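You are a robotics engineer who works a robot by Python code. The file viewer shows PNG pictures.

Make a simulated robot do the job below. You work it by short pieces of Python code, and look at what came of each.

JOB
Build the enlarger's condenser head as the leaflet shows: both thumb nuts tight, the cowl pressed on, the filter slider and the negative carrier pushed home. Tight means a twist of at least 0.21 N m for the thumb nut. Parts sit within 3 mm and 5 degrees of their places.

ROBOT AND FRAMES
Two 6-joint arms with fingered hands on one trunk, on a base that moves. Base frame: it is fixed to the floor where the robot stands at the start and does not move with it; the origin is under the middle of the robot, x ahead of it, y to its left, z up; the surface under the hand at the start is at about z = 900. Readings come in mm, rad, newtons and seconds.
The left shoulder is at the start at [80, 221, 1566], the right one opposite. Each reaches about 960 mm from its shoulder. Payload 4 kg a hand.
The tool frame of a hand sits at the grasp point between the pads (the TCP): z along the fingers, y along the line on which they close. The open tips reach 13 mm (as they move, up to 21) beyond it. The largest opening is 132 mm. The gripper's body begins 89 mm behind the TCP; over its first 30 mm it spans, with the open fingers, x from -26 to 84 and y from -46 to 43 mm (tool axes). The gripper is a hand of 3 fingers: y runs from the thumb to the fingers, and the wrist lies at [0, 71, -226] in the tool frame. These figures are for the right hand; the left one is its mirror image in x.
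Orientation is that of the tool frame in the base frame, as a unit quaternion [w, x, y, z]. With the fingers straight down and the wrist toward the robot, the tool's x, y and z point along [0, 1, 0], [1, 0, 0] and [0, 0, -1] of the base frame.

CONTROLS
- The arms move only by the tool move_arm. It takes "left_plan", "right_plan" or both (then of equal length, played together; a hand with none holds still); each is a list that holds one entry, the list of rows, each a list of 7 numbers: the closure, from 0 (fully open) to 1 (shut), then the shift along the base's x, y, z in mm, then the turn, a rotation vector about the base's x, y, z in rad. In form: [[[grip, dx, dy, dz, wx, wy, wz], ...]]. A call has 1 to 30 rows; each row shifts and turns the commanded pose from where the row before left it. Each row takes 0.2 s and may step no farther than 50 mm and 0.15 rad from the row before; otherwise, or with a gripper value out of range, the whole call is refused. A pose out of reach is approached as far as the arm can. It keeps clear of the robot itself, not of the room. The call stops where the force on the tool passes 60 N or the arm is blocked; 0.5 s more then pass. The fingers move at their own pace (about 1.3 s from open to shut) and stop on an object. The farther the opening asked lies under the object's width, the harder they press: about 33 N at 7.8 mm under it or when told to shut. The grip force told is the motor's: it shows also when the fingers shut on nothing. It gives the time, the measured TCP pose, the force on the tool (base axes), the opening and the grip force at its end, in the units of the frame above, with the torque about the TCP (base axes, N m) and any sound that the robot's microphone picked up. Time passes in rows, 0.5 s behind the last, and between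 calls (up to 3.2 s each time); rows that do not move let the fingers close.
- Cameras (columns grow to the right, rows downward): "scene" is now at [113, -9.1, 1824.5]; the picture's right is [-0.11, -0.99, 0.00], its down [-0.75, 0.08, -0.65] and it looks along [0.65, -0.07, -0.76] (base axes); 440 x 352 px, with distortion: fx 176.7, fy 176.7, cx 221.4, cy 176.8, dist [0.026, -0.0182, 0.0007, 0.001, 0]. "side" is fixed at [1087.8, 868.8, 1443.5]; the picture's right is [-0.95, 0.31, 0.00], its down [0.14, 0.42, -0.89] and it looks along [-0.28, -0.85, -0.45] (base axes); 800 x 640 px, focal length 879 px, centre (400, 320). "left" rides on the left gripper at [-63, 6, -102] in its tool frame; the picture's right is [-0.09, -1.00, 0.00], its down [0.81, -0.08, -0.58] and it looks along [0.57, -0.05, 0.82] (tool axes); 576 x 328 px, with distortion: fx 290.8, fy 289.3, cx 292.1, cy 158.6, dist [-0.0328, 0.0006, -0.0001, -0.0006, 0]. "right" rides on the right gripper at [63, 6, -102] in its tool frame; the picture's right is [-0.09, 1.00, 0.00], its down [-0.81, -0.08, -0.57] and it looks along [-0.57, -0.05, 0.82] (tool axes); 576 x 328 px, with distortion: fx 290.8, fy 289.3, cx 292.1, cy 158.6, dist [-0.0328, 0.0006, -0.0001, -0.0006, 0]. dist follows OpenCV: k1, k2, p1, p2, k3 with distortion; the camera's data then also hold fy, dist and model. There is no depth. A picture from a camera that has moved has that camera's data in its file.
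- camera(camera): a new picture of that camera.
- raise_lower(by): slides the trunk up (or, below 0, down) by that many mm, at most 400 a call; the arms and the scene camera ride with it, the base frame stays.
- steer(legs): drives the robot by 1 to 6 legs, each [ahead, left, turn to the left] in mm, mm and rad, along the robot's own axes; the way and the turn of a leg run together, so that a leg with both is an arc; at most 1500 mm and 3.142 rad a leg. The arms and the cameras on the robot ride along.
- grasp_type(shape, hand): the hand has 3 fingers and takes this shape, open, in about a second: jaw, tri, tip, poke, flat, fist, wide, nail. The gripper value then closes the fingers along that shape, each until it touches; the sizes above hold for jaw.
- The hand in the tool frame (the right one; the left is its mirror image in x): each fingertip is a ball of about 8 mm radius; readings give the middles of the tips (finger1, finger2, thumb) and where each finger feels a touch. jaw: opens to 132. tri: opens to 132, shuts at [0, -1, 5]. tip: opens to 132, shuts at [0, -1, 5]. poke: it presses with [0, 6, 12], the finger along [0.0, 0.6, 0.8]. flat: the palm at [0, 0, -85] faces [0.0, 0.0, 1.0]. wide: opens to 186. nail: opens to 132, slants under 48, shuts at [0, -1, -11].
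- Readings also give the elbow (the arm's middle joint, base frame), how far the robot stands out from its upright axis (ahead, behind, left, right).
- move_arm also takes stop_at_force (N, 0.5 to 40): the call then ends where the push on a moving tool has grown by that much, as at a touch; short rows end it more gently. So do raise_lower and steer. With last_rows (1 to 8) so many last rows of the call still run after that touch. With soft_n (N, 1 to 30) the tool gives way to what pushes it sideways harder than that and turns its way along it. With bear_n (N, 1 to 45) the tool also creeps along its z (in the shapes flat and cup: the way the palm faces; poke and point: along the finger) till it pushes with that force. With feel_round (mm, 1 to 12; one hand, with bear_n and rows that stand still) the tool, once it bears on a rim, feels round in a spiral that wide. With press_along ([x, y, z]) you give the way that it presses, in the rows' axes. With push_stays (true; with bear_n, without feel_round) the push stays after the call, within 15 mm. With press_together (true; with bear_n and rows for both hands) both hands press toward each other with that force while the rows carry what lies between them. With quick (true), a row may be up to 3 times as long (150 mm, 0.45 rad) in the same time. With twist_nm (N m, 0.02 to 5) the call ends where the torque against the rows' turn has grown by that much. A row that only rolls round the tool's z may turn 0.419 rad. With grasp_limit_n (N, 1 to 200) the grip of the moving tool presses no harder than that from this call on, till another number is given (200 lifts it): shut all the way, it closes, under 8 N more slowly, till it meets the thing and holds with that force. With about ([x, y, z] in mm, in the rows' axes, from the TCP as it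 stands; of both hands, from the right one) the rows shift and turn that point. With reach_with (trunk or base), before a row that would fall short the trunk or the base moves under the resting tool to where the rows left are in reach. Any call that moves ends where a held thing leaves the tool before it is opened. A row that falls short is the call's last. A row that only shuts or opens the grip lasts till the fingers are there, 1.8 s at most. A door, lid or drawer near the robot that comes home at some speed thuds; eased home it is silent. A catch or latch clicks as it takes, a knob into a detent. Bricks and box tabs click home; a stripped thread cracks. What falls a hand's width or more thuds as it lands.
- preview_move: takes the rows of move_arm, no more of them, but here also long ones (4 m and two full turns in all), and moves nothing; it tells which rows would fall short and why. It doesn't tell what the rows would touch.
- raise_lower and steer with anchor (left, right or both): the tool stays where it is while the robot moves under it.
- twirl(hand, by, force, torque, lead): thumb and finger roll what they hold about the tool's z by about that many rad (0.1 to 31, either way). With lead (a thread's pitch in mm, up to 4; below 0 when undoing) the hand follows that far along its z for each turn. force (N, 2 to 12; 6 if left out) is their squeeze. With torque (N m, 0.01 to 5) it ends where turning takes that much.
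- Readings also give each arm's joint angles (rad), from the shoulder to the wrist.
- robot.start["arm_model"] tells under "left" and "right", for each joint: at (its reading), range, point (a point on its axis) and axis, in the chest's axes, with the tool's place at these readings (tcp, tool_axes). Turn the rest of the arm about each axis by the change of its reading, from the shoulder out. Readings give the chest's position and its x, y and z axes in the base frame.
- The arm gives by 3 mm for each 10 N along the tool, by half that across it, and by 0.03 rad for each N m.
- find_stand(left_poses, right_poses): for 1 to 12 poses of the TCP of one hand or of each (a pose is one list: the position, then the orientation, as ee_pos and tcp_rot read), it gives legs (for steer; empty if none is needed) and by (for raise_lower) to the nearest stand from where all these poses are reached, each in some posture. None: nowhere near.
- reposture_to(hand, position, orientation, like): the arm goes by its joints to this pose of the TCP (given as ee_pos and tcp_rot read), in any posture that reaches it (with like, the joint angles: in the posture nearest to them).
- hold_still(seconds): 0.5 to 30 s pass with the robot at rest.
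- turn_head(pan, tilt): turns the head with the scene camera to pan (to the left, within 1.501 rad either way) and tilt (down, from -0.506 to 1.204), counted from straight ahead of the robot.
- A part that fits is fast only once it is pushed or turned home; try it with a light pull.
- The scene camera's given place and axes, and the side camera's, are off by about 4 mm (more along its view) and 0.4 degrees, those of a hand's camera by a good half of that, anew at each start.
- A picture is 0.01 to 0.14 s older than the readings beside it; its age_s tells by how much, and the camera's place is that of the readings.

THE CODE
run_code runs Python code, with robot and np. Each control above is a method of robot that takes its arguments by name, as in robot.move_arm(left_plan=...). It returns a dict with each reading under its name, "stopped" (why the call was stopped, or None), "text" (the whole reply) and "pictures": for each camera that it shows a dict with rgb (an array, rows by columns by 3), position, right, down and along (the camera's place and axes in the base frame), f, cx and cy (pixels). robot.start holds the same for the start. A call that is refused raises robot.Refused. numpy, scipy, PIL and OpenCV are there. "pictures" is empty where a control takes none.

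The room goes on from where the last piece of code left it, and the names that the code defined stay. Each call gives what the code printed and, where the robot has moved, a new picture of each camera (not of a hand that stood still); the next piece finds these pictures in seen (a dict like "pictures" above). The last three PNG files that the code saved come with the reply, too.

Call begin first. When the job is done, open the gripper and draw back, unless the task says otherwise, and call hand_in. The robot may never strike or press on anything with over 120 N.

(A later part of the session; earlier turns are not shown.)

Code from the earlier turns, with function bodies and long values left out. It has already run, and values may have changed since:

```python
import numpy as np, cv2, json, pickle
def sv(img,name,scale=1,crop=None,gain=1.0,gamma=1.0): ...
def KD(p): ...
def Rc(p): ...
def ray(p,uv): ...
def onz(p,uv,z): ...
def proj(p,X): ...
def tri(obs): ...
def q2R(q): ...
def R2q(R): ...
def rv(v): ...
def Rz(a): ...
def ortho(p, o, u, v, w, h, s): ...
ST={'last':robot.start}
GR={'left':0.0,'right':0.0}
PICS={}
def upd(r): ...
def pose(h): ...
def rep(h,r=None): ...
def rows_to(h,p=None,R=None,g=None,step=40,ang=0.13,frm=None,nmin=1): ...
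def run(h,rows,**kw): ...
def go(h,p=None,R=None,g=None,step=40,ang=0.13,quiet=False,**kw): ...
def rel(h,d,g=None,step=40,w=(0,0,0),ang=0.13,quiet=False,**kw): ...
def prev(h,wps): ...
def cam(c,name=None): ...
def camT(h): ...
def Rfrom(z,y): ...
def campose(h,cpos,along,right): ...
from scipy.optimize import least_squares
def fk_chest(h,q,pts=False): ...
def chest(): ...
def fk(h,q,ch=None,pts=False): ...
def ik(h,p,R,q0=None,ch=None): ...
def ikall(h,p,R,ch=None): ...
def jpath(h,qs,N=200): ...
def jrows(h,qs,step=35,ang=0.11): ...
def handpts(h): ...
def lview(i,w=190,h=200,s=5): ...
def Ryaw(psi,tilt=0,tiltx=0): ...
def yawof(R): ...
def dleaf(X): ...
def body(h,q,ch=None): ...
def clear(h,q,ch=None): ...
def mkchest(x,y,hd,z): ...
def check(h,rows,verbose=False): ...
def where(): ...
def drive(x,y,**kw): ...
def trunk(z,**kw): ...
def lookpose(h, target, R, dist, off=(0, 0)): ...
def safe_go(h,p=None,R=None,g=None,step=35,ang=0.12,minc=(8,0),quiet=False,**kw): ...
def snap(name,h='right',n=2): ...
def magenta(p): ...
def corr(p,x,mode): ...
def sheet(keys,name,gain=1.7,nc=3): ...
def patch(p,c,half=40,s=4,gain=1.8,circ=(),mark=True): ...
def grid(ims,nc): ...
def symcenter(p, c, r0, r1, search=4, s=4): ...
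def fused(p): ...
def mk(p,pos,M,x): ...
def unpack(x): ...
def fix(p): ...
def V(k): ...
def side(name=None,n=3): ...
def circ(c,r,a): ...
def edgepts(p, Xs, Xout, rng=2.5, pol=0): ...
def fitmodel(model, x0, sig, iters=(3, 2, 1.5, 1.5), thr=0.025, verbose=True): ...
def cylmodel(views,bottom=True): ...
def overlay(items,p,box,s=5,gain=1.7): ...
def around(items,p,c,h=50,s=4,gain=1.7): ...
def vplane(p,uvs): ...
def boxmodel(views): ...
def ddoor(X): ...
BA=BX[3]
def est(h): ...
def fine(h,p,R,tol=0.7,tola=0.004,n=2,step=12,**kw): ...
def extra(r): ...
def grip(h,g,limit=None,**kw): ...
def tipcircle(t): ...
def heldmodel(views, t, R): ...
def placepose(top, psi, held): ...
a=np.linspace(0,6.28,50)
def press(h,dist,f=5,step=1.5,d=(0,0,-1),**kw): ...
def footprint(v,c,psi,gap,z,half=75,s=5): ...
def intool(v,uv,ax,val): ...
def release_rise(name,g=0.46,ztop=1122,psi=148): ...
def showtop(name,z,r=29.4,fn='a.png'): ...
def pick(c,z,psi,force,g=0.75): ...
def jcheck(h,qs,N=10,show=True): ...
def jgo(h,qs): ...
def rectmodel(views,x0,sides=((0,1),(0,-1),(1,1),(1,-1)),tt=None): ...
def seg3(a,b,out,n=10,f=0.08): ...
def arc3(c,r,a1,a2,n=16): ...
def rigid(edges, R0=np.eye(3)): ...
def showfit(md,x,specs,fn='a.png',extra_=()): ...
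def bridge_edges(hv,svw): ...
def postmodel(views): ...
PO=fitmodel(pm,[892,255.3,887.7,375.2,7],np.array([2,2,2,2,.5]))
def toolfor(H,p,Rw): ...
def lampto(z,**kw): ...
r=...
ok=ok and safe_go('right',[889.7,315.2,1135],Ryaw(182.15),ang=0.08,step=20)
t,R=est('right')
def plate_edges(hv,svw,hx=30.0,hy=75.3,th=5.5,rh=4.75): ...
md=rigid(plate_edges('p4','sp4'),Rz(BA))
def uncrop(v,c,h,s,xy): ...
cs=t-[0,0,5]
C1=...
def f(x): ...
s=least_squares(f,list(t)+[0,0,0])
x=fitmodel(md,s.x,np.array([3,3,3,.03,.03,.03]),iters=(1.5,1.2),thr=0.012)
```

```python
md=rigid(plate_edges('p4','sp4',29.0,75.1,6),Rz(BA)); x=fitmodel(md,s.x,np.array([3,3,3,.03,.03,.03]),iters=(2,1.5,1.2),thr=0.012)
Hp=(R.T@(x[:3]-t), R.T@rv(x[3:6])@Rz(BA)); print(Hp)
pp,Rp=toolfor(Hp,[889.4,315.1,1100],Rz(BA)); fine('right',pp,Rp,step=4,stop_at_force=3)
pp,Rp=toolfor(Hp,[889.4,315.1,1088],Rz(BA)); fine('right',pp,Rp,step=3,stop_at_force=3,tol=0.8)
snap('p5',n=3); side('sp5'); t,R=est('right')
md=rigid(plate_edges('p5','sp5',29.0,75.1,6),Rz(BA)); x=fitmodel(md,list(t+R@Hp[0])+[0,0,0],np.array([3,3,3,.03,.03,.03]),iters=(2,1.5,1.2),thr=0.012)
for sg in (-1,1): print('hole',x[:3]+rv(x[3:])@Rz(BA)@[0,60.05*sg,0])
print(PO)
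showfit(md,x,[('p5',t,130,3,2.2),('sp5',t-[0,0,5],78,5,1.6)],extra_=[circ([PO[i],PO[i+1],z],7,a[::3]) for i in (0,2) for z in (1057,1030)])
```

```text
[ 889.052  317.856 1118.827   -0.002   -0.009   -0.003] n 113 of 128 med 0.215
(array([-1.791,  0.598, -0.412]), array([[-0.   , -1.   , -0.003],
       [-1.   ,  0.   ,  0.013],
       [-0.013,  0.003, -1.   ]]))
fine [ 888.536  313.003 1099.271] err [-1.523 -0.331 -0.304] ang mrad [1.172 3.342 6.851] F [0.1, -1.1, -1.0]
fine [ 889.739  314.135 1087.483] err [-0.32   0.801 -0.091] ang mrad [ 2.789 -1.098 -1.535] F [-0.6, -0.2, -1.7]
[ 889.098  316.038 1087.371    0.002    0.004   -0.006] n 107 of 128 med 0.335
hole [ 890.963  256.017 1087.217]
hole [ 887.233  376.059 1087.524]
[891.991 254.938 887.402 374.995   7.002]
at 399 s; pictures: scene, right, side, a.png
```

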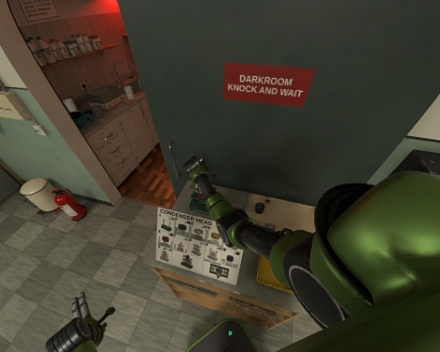

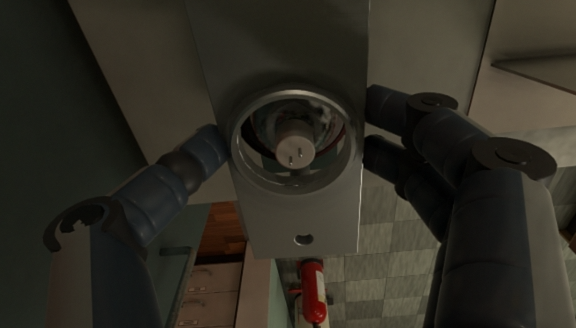

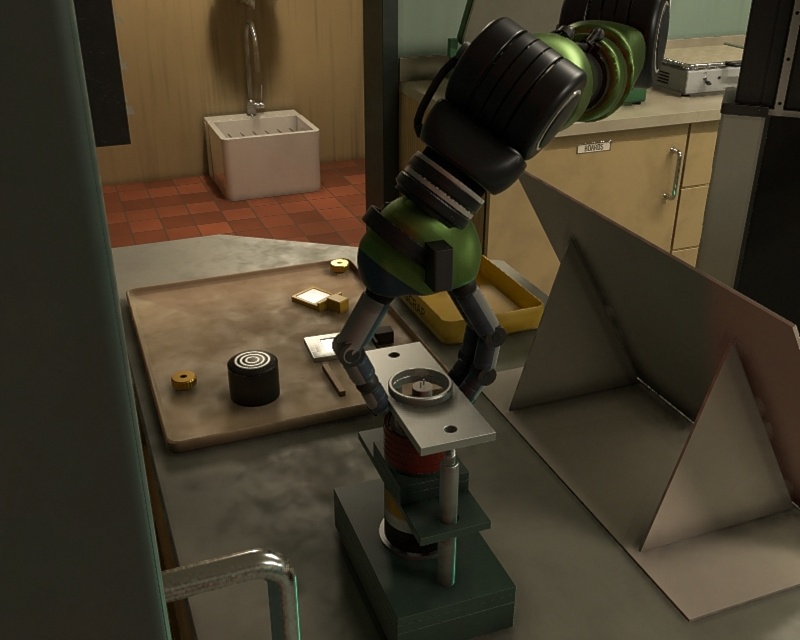

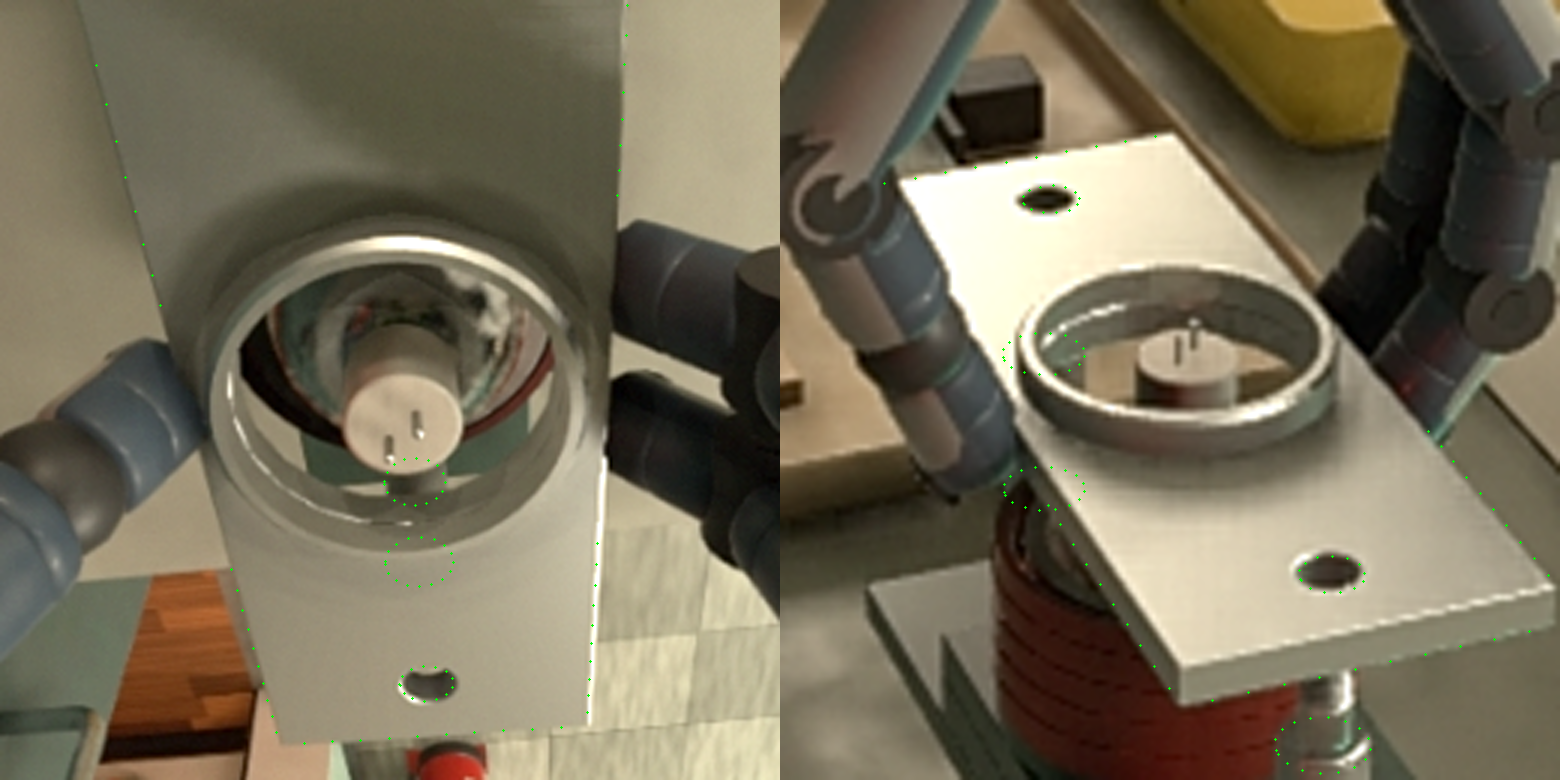

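```python
run('right',[[GR['right'],0.2,-0.9,-1,0,0,0.004]])
r,t,R=press('right',26,3.5,1.3); print('top',t+R@Hp[0]); print(extra(r))
snap('p6',n=2); side('sp6')
sv(np.hstack([around([],V('p6'),t,130,3,2.2),around([],V('sp6'),t-[0,0,5],78,5,1.6)]),'a.png')
```

```text
press [ 890.09   313.992 1074.45 ] [-0.012  0.005 -1.   ] F [-0.5, 0.4, 0.3] T [0.03, -0.01, -0.05] stopped in row 13 (right hand): the forc []
top [ 889.424  315.754 1074.879]
['right_ft_force: [-0.5, 0.4, 0.3]', 'right_ft_torque: [0.03, -0.01, -0.05]', 'right_finger_gap: 52.5', 'right_grasp_force: 19.8', 'right_fingertips: [[12.1, 33.9, 5.2], [-12.6, 34.0, 5.1], [0.5, -35.1, 4.4]]', 'right_touch: [[11.1, 29.0, 4.7], [-12.6, 28.8, 4.9], [-0.1, -29.4, 4.4]]', "stopped in row 13 (right hand): the force on the tool changed by as much as was asked; the commanded pose now lies on the row's line, as far along as the tool got"]
at 403 s; pictures: scene, right, side, a.png
```

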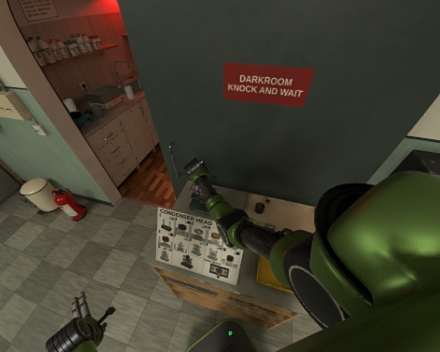

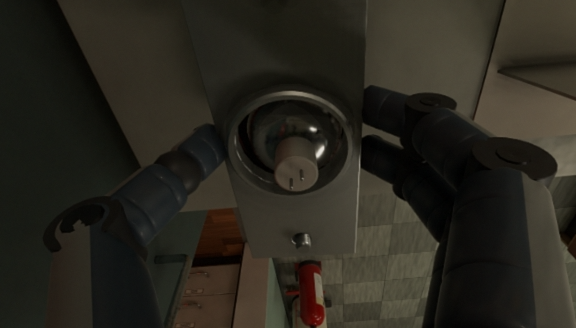

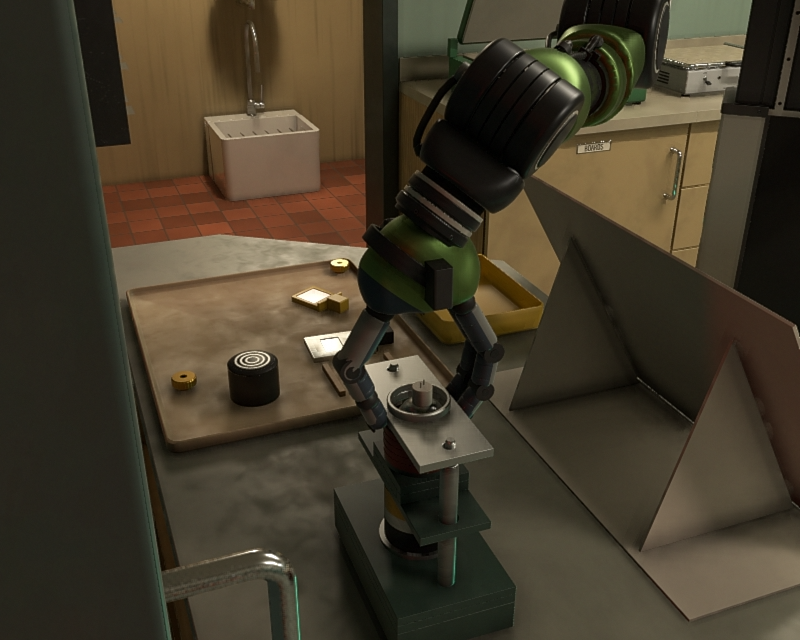

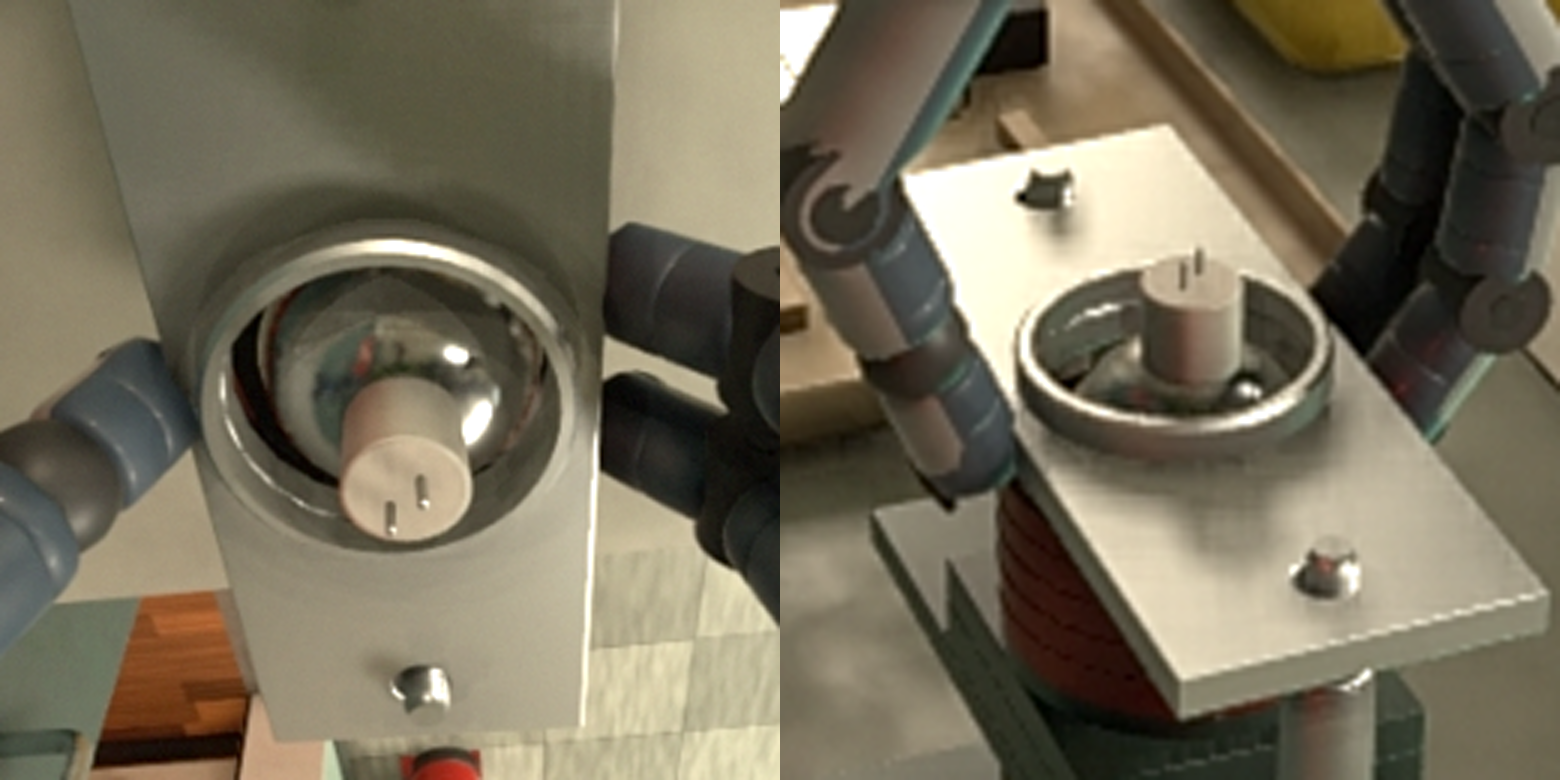

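```python
run('right',[[GR['right'],-0.7,0,0.5,0,0,0]])
r,t,R=press('right',14,4,1.0); print('top',t+R@Hp[0]); print(extra(r))
snap('p6',n=2); side('sp6')
sv(np.hstack([around([],V('p6'),t,130,3,2.2),around([],V('sp6'),t-[0,0,5],78,5,1.6)]),'a.png')
```

```text
press [ 889.602  314.022 1074.387] [-0.012  0.005 -1.   ] F [0.2, 1.4, 1.2] T [0.01, -0.01, 0.0] stopped in row 5 (right hand): the force []
top [ 888.932  315.783 1074.816]
['right_ft_force: [0.2, 1.4, 1.2]', 'right_ft_torque: [0.01, -0.01, 0.0]', 'right_finger_gap: 52.4', 'right_grasp_force: 20.3', 'right_fingertips: [[12.1, 33.9, 5.2], [-12.6, 34.0, 5.1], [0.5, -35.1, 4.4]]', 'right_touch: [[13.3, 28.7, 5.0], [-12.3, 29.4, 5.0], [-0.6, -28.7, 3.8]]', "stopped in row 5 (right hand): the force on the tool changed by as much as was asked; the commanded pose now lies on the row's line, as far along as the tool got"]
at 405 s; pictures: scene, side, a.png
```

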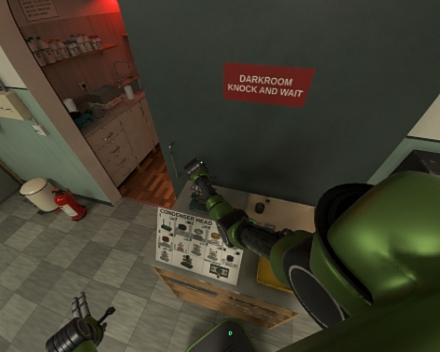

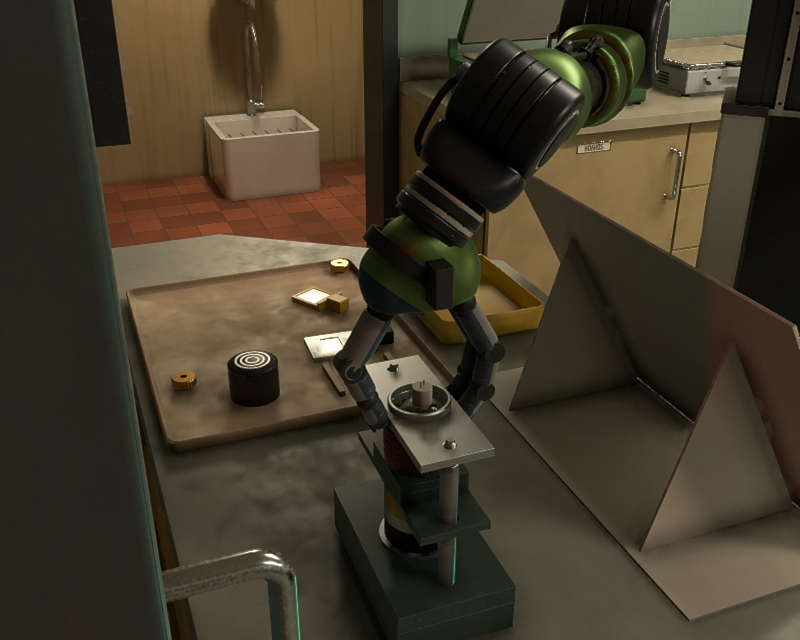

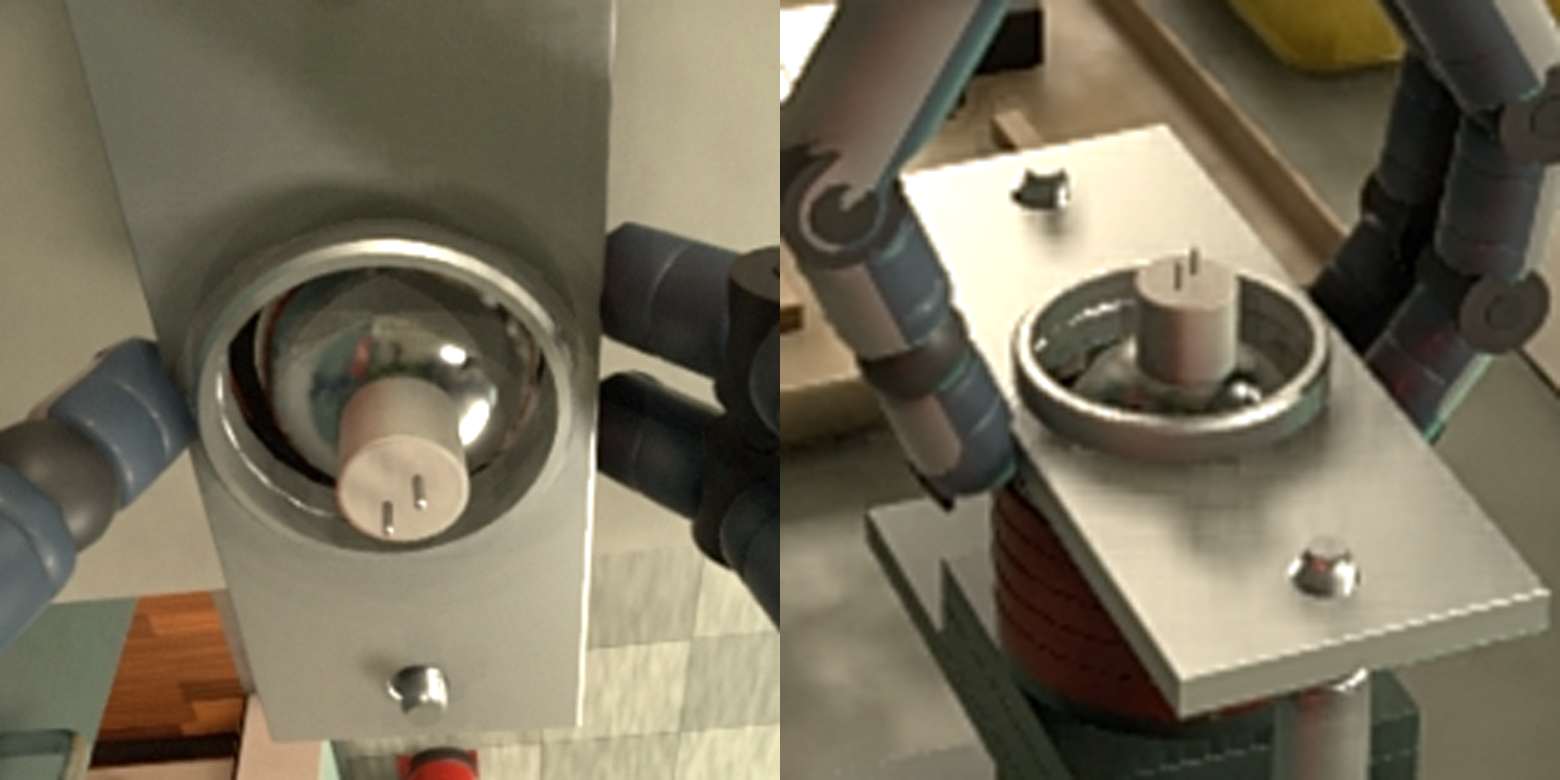

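```python
md=rigid(plate_edges('p6','sp6',29.0,75.1,6),Rz(BA)); x=fitmodel(md,list(t+R@Hp[0]+[0.8,0,0])+[0,0,0],np.array([3,3,3,.03,.03,.03]),iters=(2,1.5,1.2),thr=0.012)
E=[('p6',arc3([0,0,0],8,0,6.2,24),0),('sp6',arc3([0,0,0],8,0,6.2,24),0)]
ml=rigid(E); xl=fitmodel(ml,[888.6,316.5,1090.5,0,0,0],np.array([3,3,3,.001,.001,.001]),iters=(3,2,1.5),thr=0.012)
E=[('k13',arc3([0,0,0],8,0,6.2,24),0),('sk13',arc3([0,0,0],8,0,6.2,24),0)]
ml2=rigid(E); xl2=fitmodel(ml2,[888.6,316.5,1090.5,0,0,0],np.array([3,3,3,.001,.001,.001]),iters=(3,2,1.5),thr=0.012)
c=x[:3]
ims=[patch(V('p6'),[c[0],c[1],z],32,8,2.2,circ=rr) for z,rr in [(c[2]+6,[22,25]),(c[2]-6,[22]),(1058,[22,25.2])]]
sv(np.hstack(ims),'a.png')
sv(np.hstack([around([A for p,A,B,_ in ml(xl) if p is V(v)],V(v),xl[:3]-[0,0,15],h,s,2) for v,h,s in [('p6',80,5),('sp6',50,8)]]),'b.png')
sv(around([],V('sp3'),[840,-19,965],70,10,1.3),'c.png')
```

```text
[ 890.467  316.53  1074.133   -0.003    0.017   -0.   ] n 109 of 128 med 0.19
[ 888.621  318.276 1091.431    0.      -0.      -0.   ] n 44 of 48 med 0.24
[ 888.826  316.652 1090.855    0.      -0.      -0.   ] n 41 of 48 med 0.11
at 405 s; pictures: a.png, b.png, c.png
```

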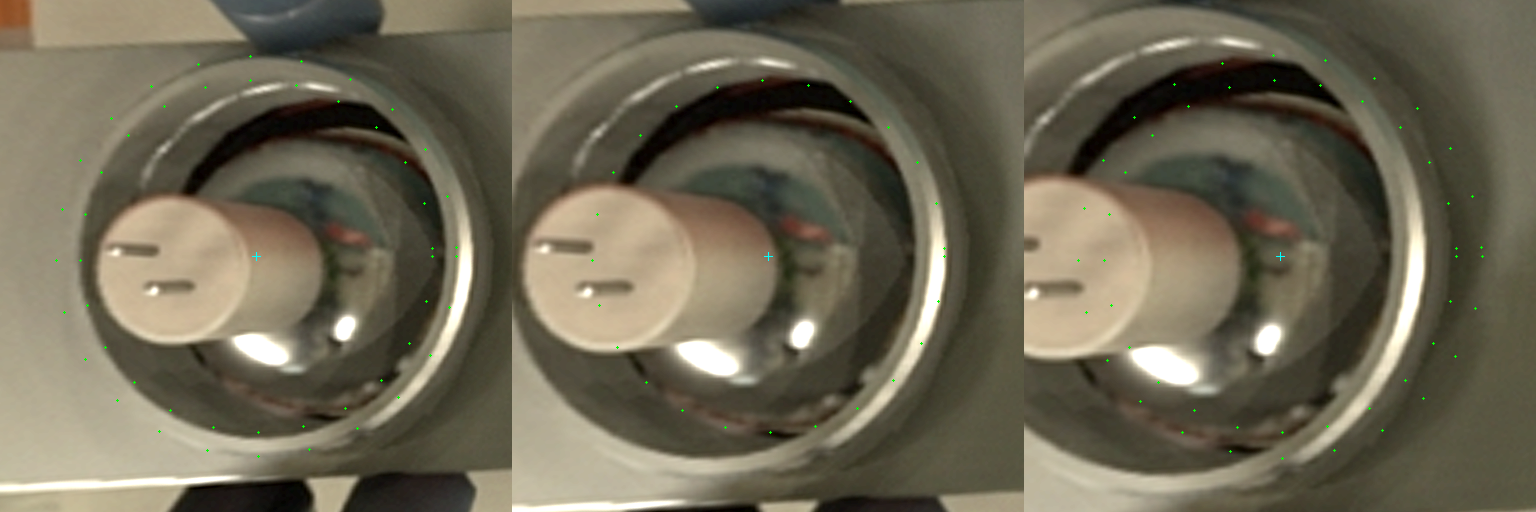

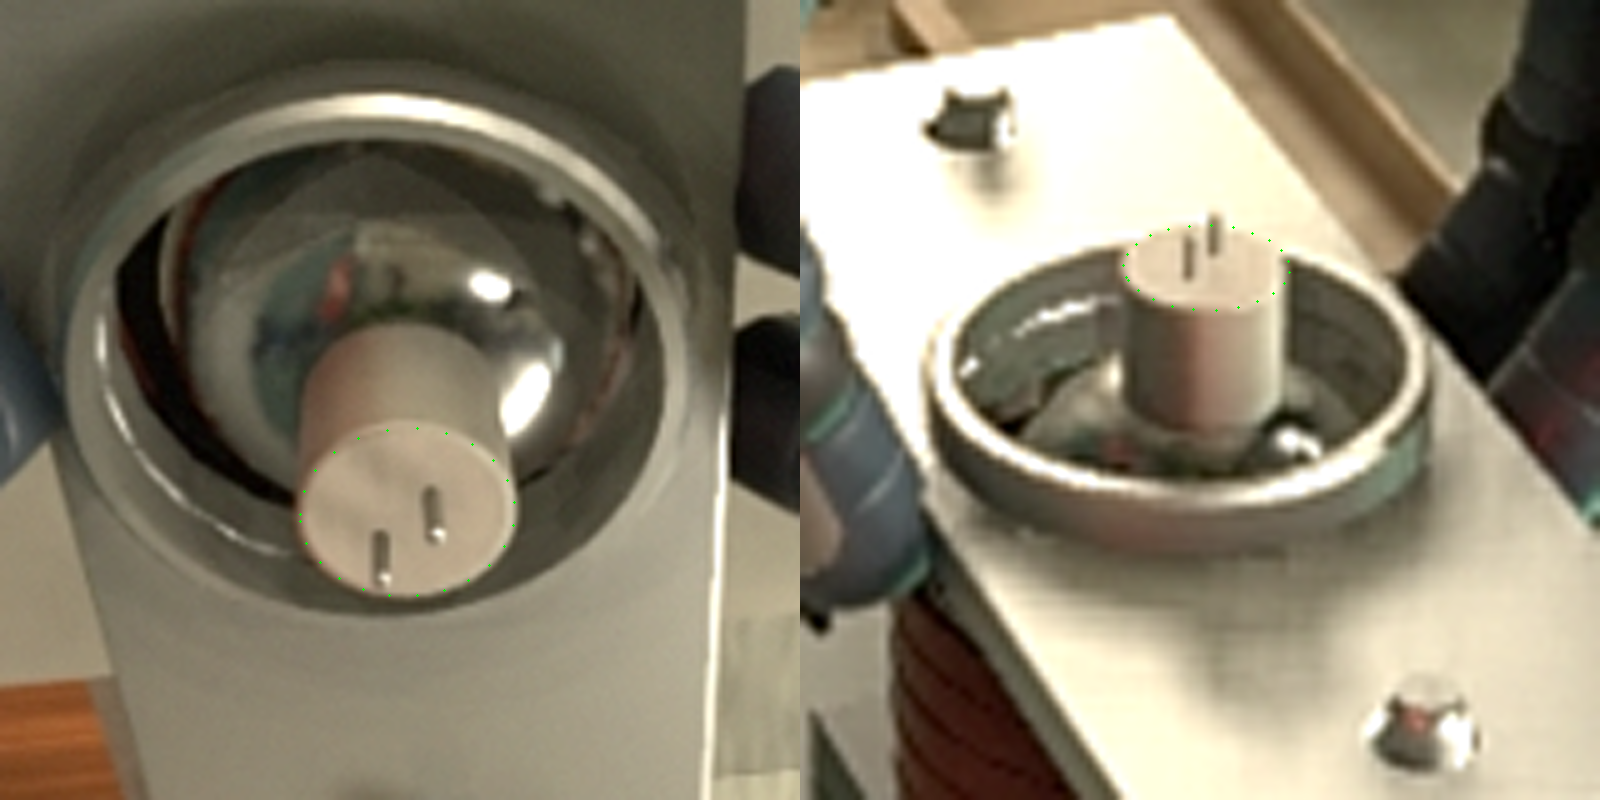

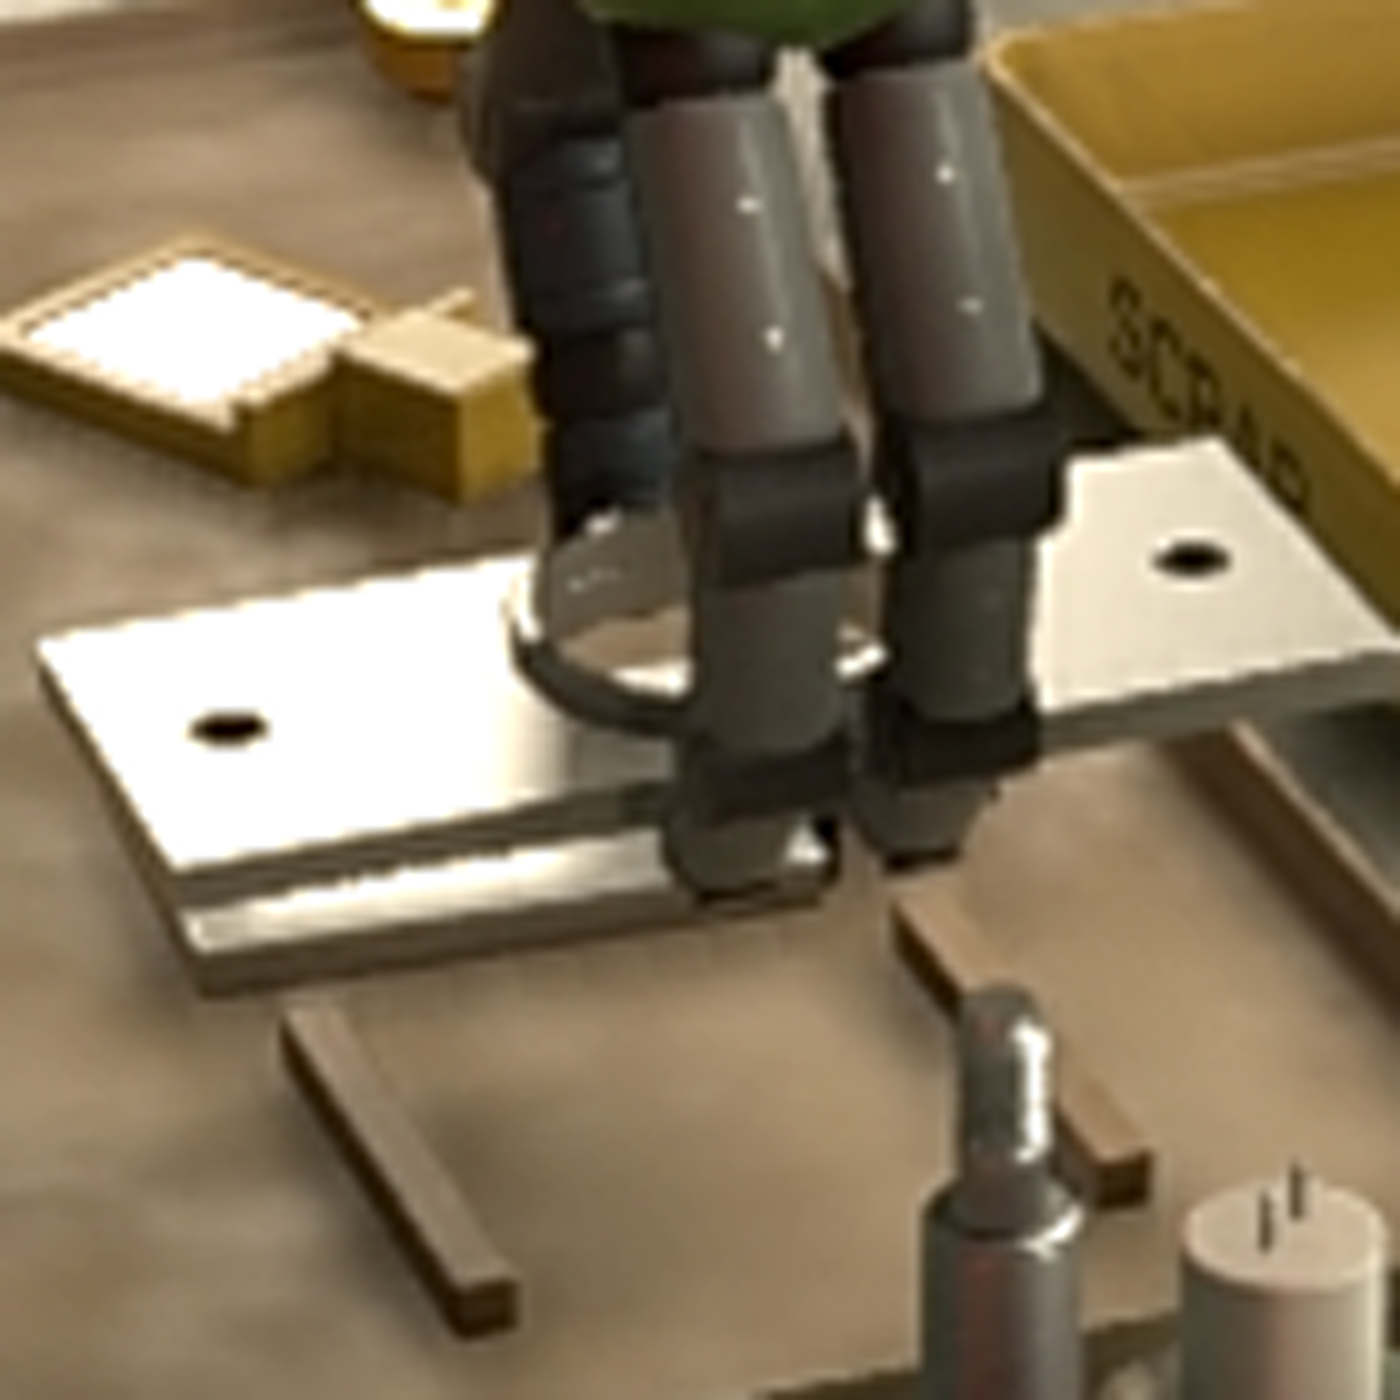

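```python
for v in ['sk13','sp4','sp5','sp6']:
    if v in('sk13','sp6','sp5'):
        m1=rigid([(v,arc3([0,0,0],8,0,6.2,24),0)]); x1=fitmodel(m1,[888.7,316.6,1090.9,0,0,0],np.array([3,3,.01,.001,.001,.001]),iters=(2,1.5),thr=0.012,verbose=False); print(v,x1[:3])
g=GR['right']
r=run('right',[[g,0,0,2,0,0,0],[g,-1.6,0.8,0,0,-0.008,0],[g,0,0,0,0,0,0],[g,0,0,0,0,0,0],[g,0,0,0,0,0,0]]); print(extra(r)); print(est('right')[0])
snap('p7',n=2); side('sp7')
r,t,R=press('right',14,4,1.0); print('top',t+R@Hp[0]); print(extra(r))
snap('p8',n=2); side('sp8')
sv(np.hstack([PICS[k]['rgb'][70:270,210:380] for k in ['p6','p7','p8']]),'a.png',3.5,gain=2.3)
sv(np.hstack([PICS[k]['rgb'][345:485,360:500] for k in ['sp6','sp7','sp8']]),'b.png',4.3,gain=1.6)
```

```text
sk13 [ 888.55   316.898 1090.9  ]
sp5 [ 888.411  317.203 1090.9  ]
sp6 [ 888.514  317.526 1090.9  ]
['right_ft_force: [1.7, 1.1, -1.7]', 'right_mean force: [0.8, 0.63, -1.53]', 'right_ft_torque: [0.02, -0.01, -0.05]', 'right_finger_gap: 52.4', 'right_grasp_force: 20.0', 'right_fingertips: [[12.1, 33.9, 5.2], [-12.6, 34.0, 5.1], [0.5, -35.1, 4.4]]', 'right_touch: [[12.4, 28.8, 4.7], [-10.9, 28.3, 5.4], [-0.7, -28.7, 4.6]]']
[ 888.038  313.198 1074.949]
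press [ 888.379  314.69  1072.223] [-0.004  0.007 -1.   ] F [1.3, 0.0, -0.1] T [0.0, -0.03, 0.0] stopped in row 6 (right hand): the force []
top [ 887.707  316.451 1072.65 ]
['right_ft_force: [1.3, 0.0, -0.1]', 'right_ft_torque: [0.0, -0.03, 0.0]', 'right_finger_gap: 52.4', 'right_grasp_force: 19.9', 'right_fingertips: [[12.1, 33.9, 5.2], [-12.6, 34.0, 5.1], [0.5, -35.1, 4.4]]', 'right_touch: [[12.6, 29.1, 5.5], [-12.2, 28.8, 5.0], [-0.1, -29.2, 3.3]]', "stopped in row 6 (right hand): the force on the tool changed by as much as was asked; the commanded pose now lies on the row's line, as far along as the tool got"]
at 408 s; pictures: scene, side, a.png, b.png
```

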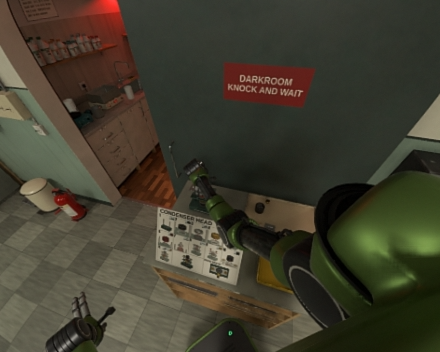

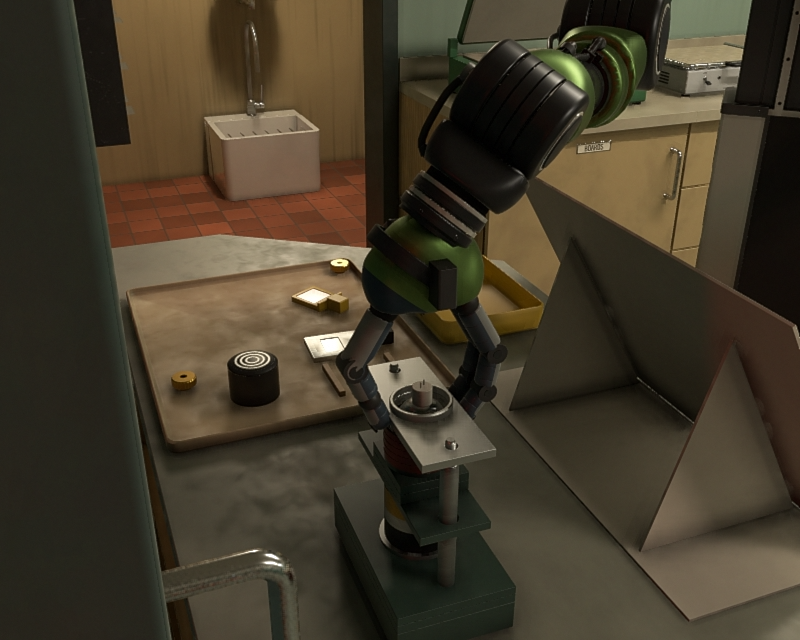

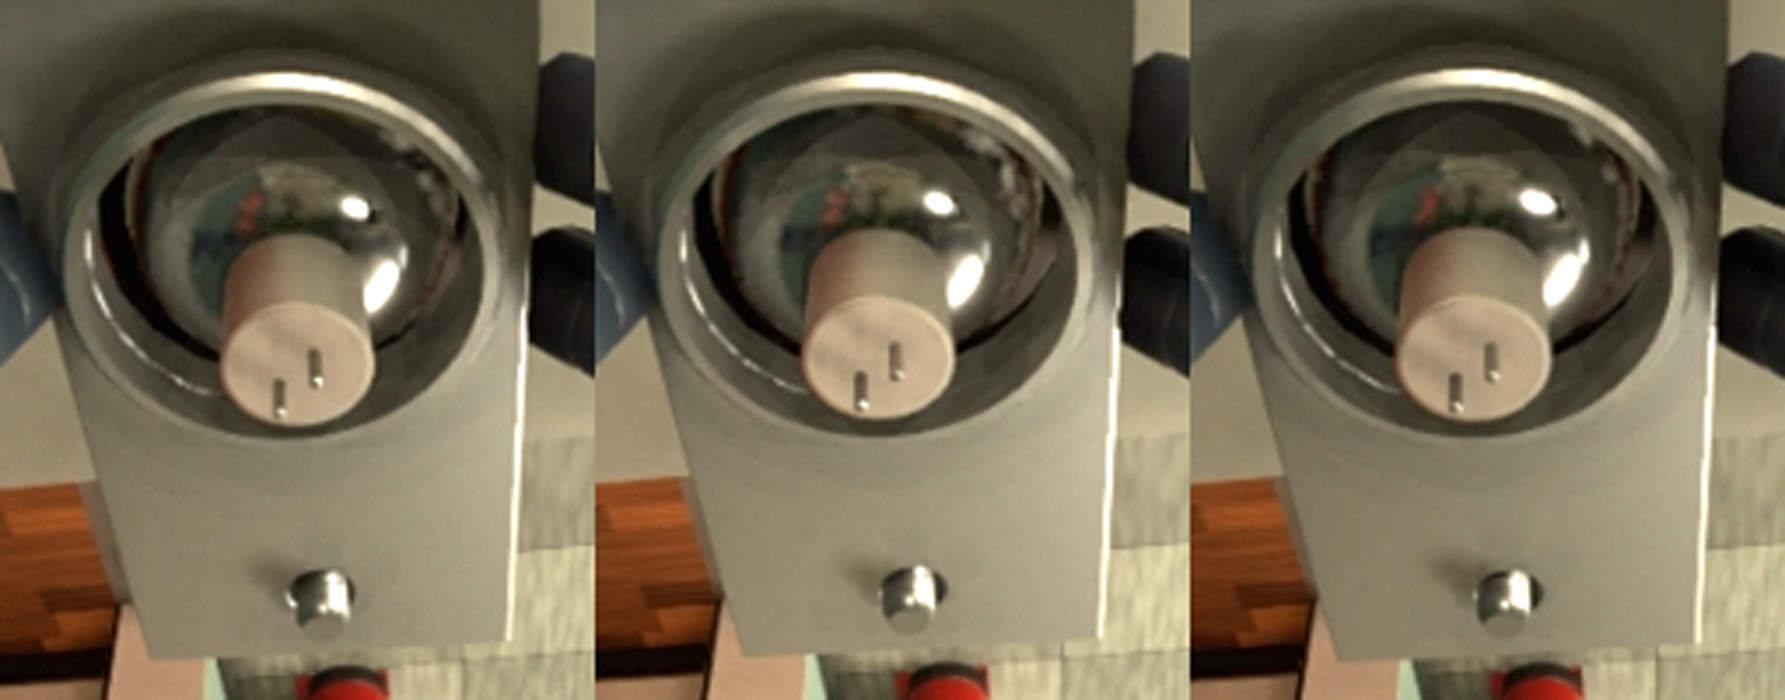

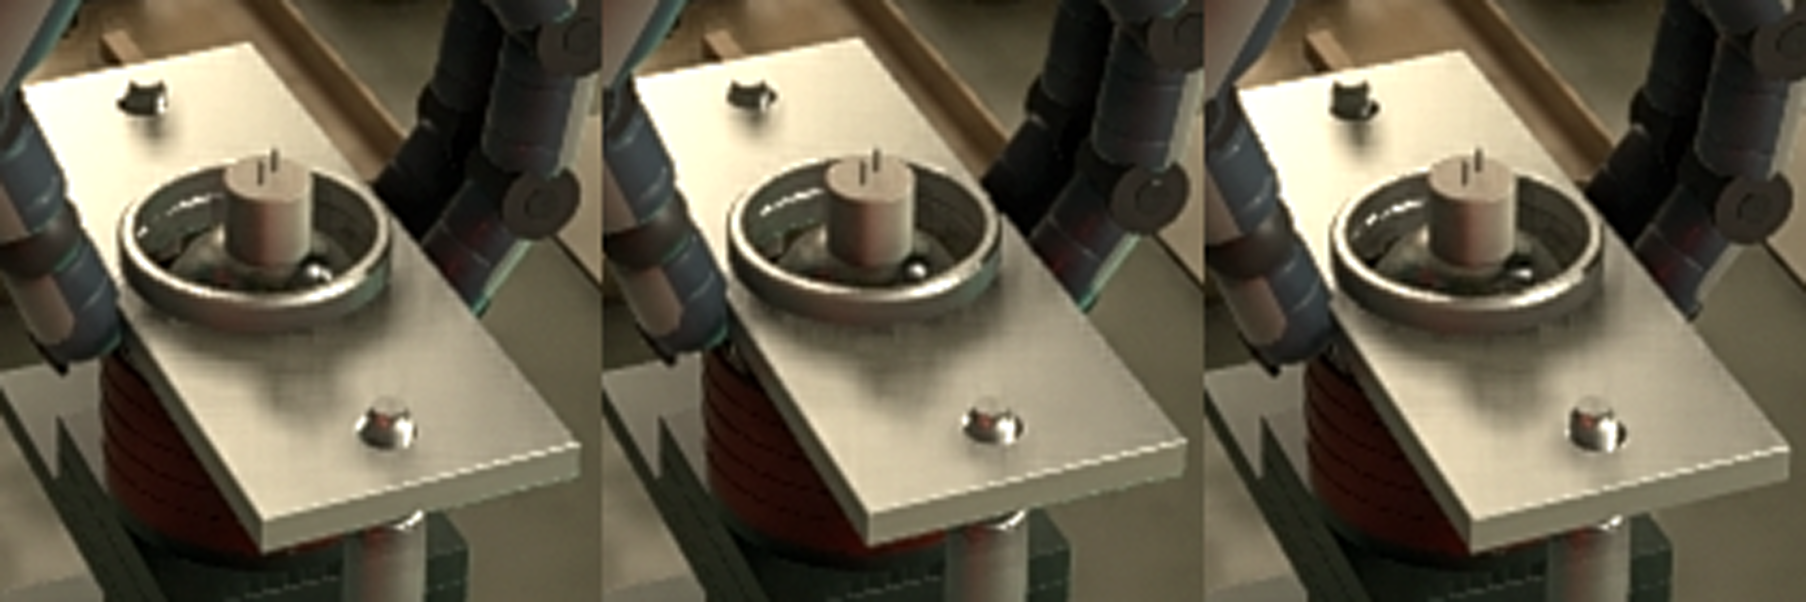

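```python
def still(h,n=4,**kw):
    r=run(h,[[GR[h],0,0,0,0,0,0]]*n,**kw); return np.array(r[h+'_mean force']),np.array(r[h+'_ft_torque'])
r=run('right',[[g,0,0,2.5,0,0,0],[g,0.9,0,0,0,0,0]]); print(still('right'),est('right')[0])
snap('p7',n=2); side('sp7')
r,t,R=press('right',14,4,1.0); print('top',t+R@Hp[0]); print(extra(r)); print(still('right'))
snap('p8',n=2); side('sp8')
sv(np.hstack([PICS[k]['rgb'][70:270,210:380] for k in ['p7','p8']]),'a.png',4,gain=2.3)
sv(np.hstack([PICS[k]['rgb'][345:495,360:500] for k in ['sp7','sp8']]),'b.png',6,gain=1.4)
```

```text
(array([ 0.38,  0.37, -1.27]), array([ 0.03, -0.01,  0.01])) [ 888.972  314.314 1076.682]
press [ 889.839  313.905 1066.983] [-0.003  0.008 -1.   ] F [0.1, 1.3, 1.3] T [0.0, 0.03, -0.02] stopped in row 13 (right hand): the forc []
top [ 889.164  315.665 1067.411]
['right_ft_force: [0.1, 1.3, 1.3]', 'right_ft_torque: [0.0, 0.03, -0.02]', 'right_finger_gap: 52.5', 'right_grasp_force: 19.8', 'right_fingertips: [[12.1, 33.9, 5.2], [-12.6, 34.0, 5.1], [0.5, -35.1, 4.4]]', 'right_touch: [[12.8, 29.0, 4.9], [-12.0, 29.0, 5.1], [0.0, -28.8, 4.1]]', "stopped in row 13 (right hand): the force on the tool changed by as much as was asked; the commanded pose now lies on the row's line, as far along as the tool got"]
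(array([-0.02,  0.68,  0.48]), array([0.  , 0.03, 0.02]))
at 414 s; pictures: scene, right, side, a.png, b.png
```

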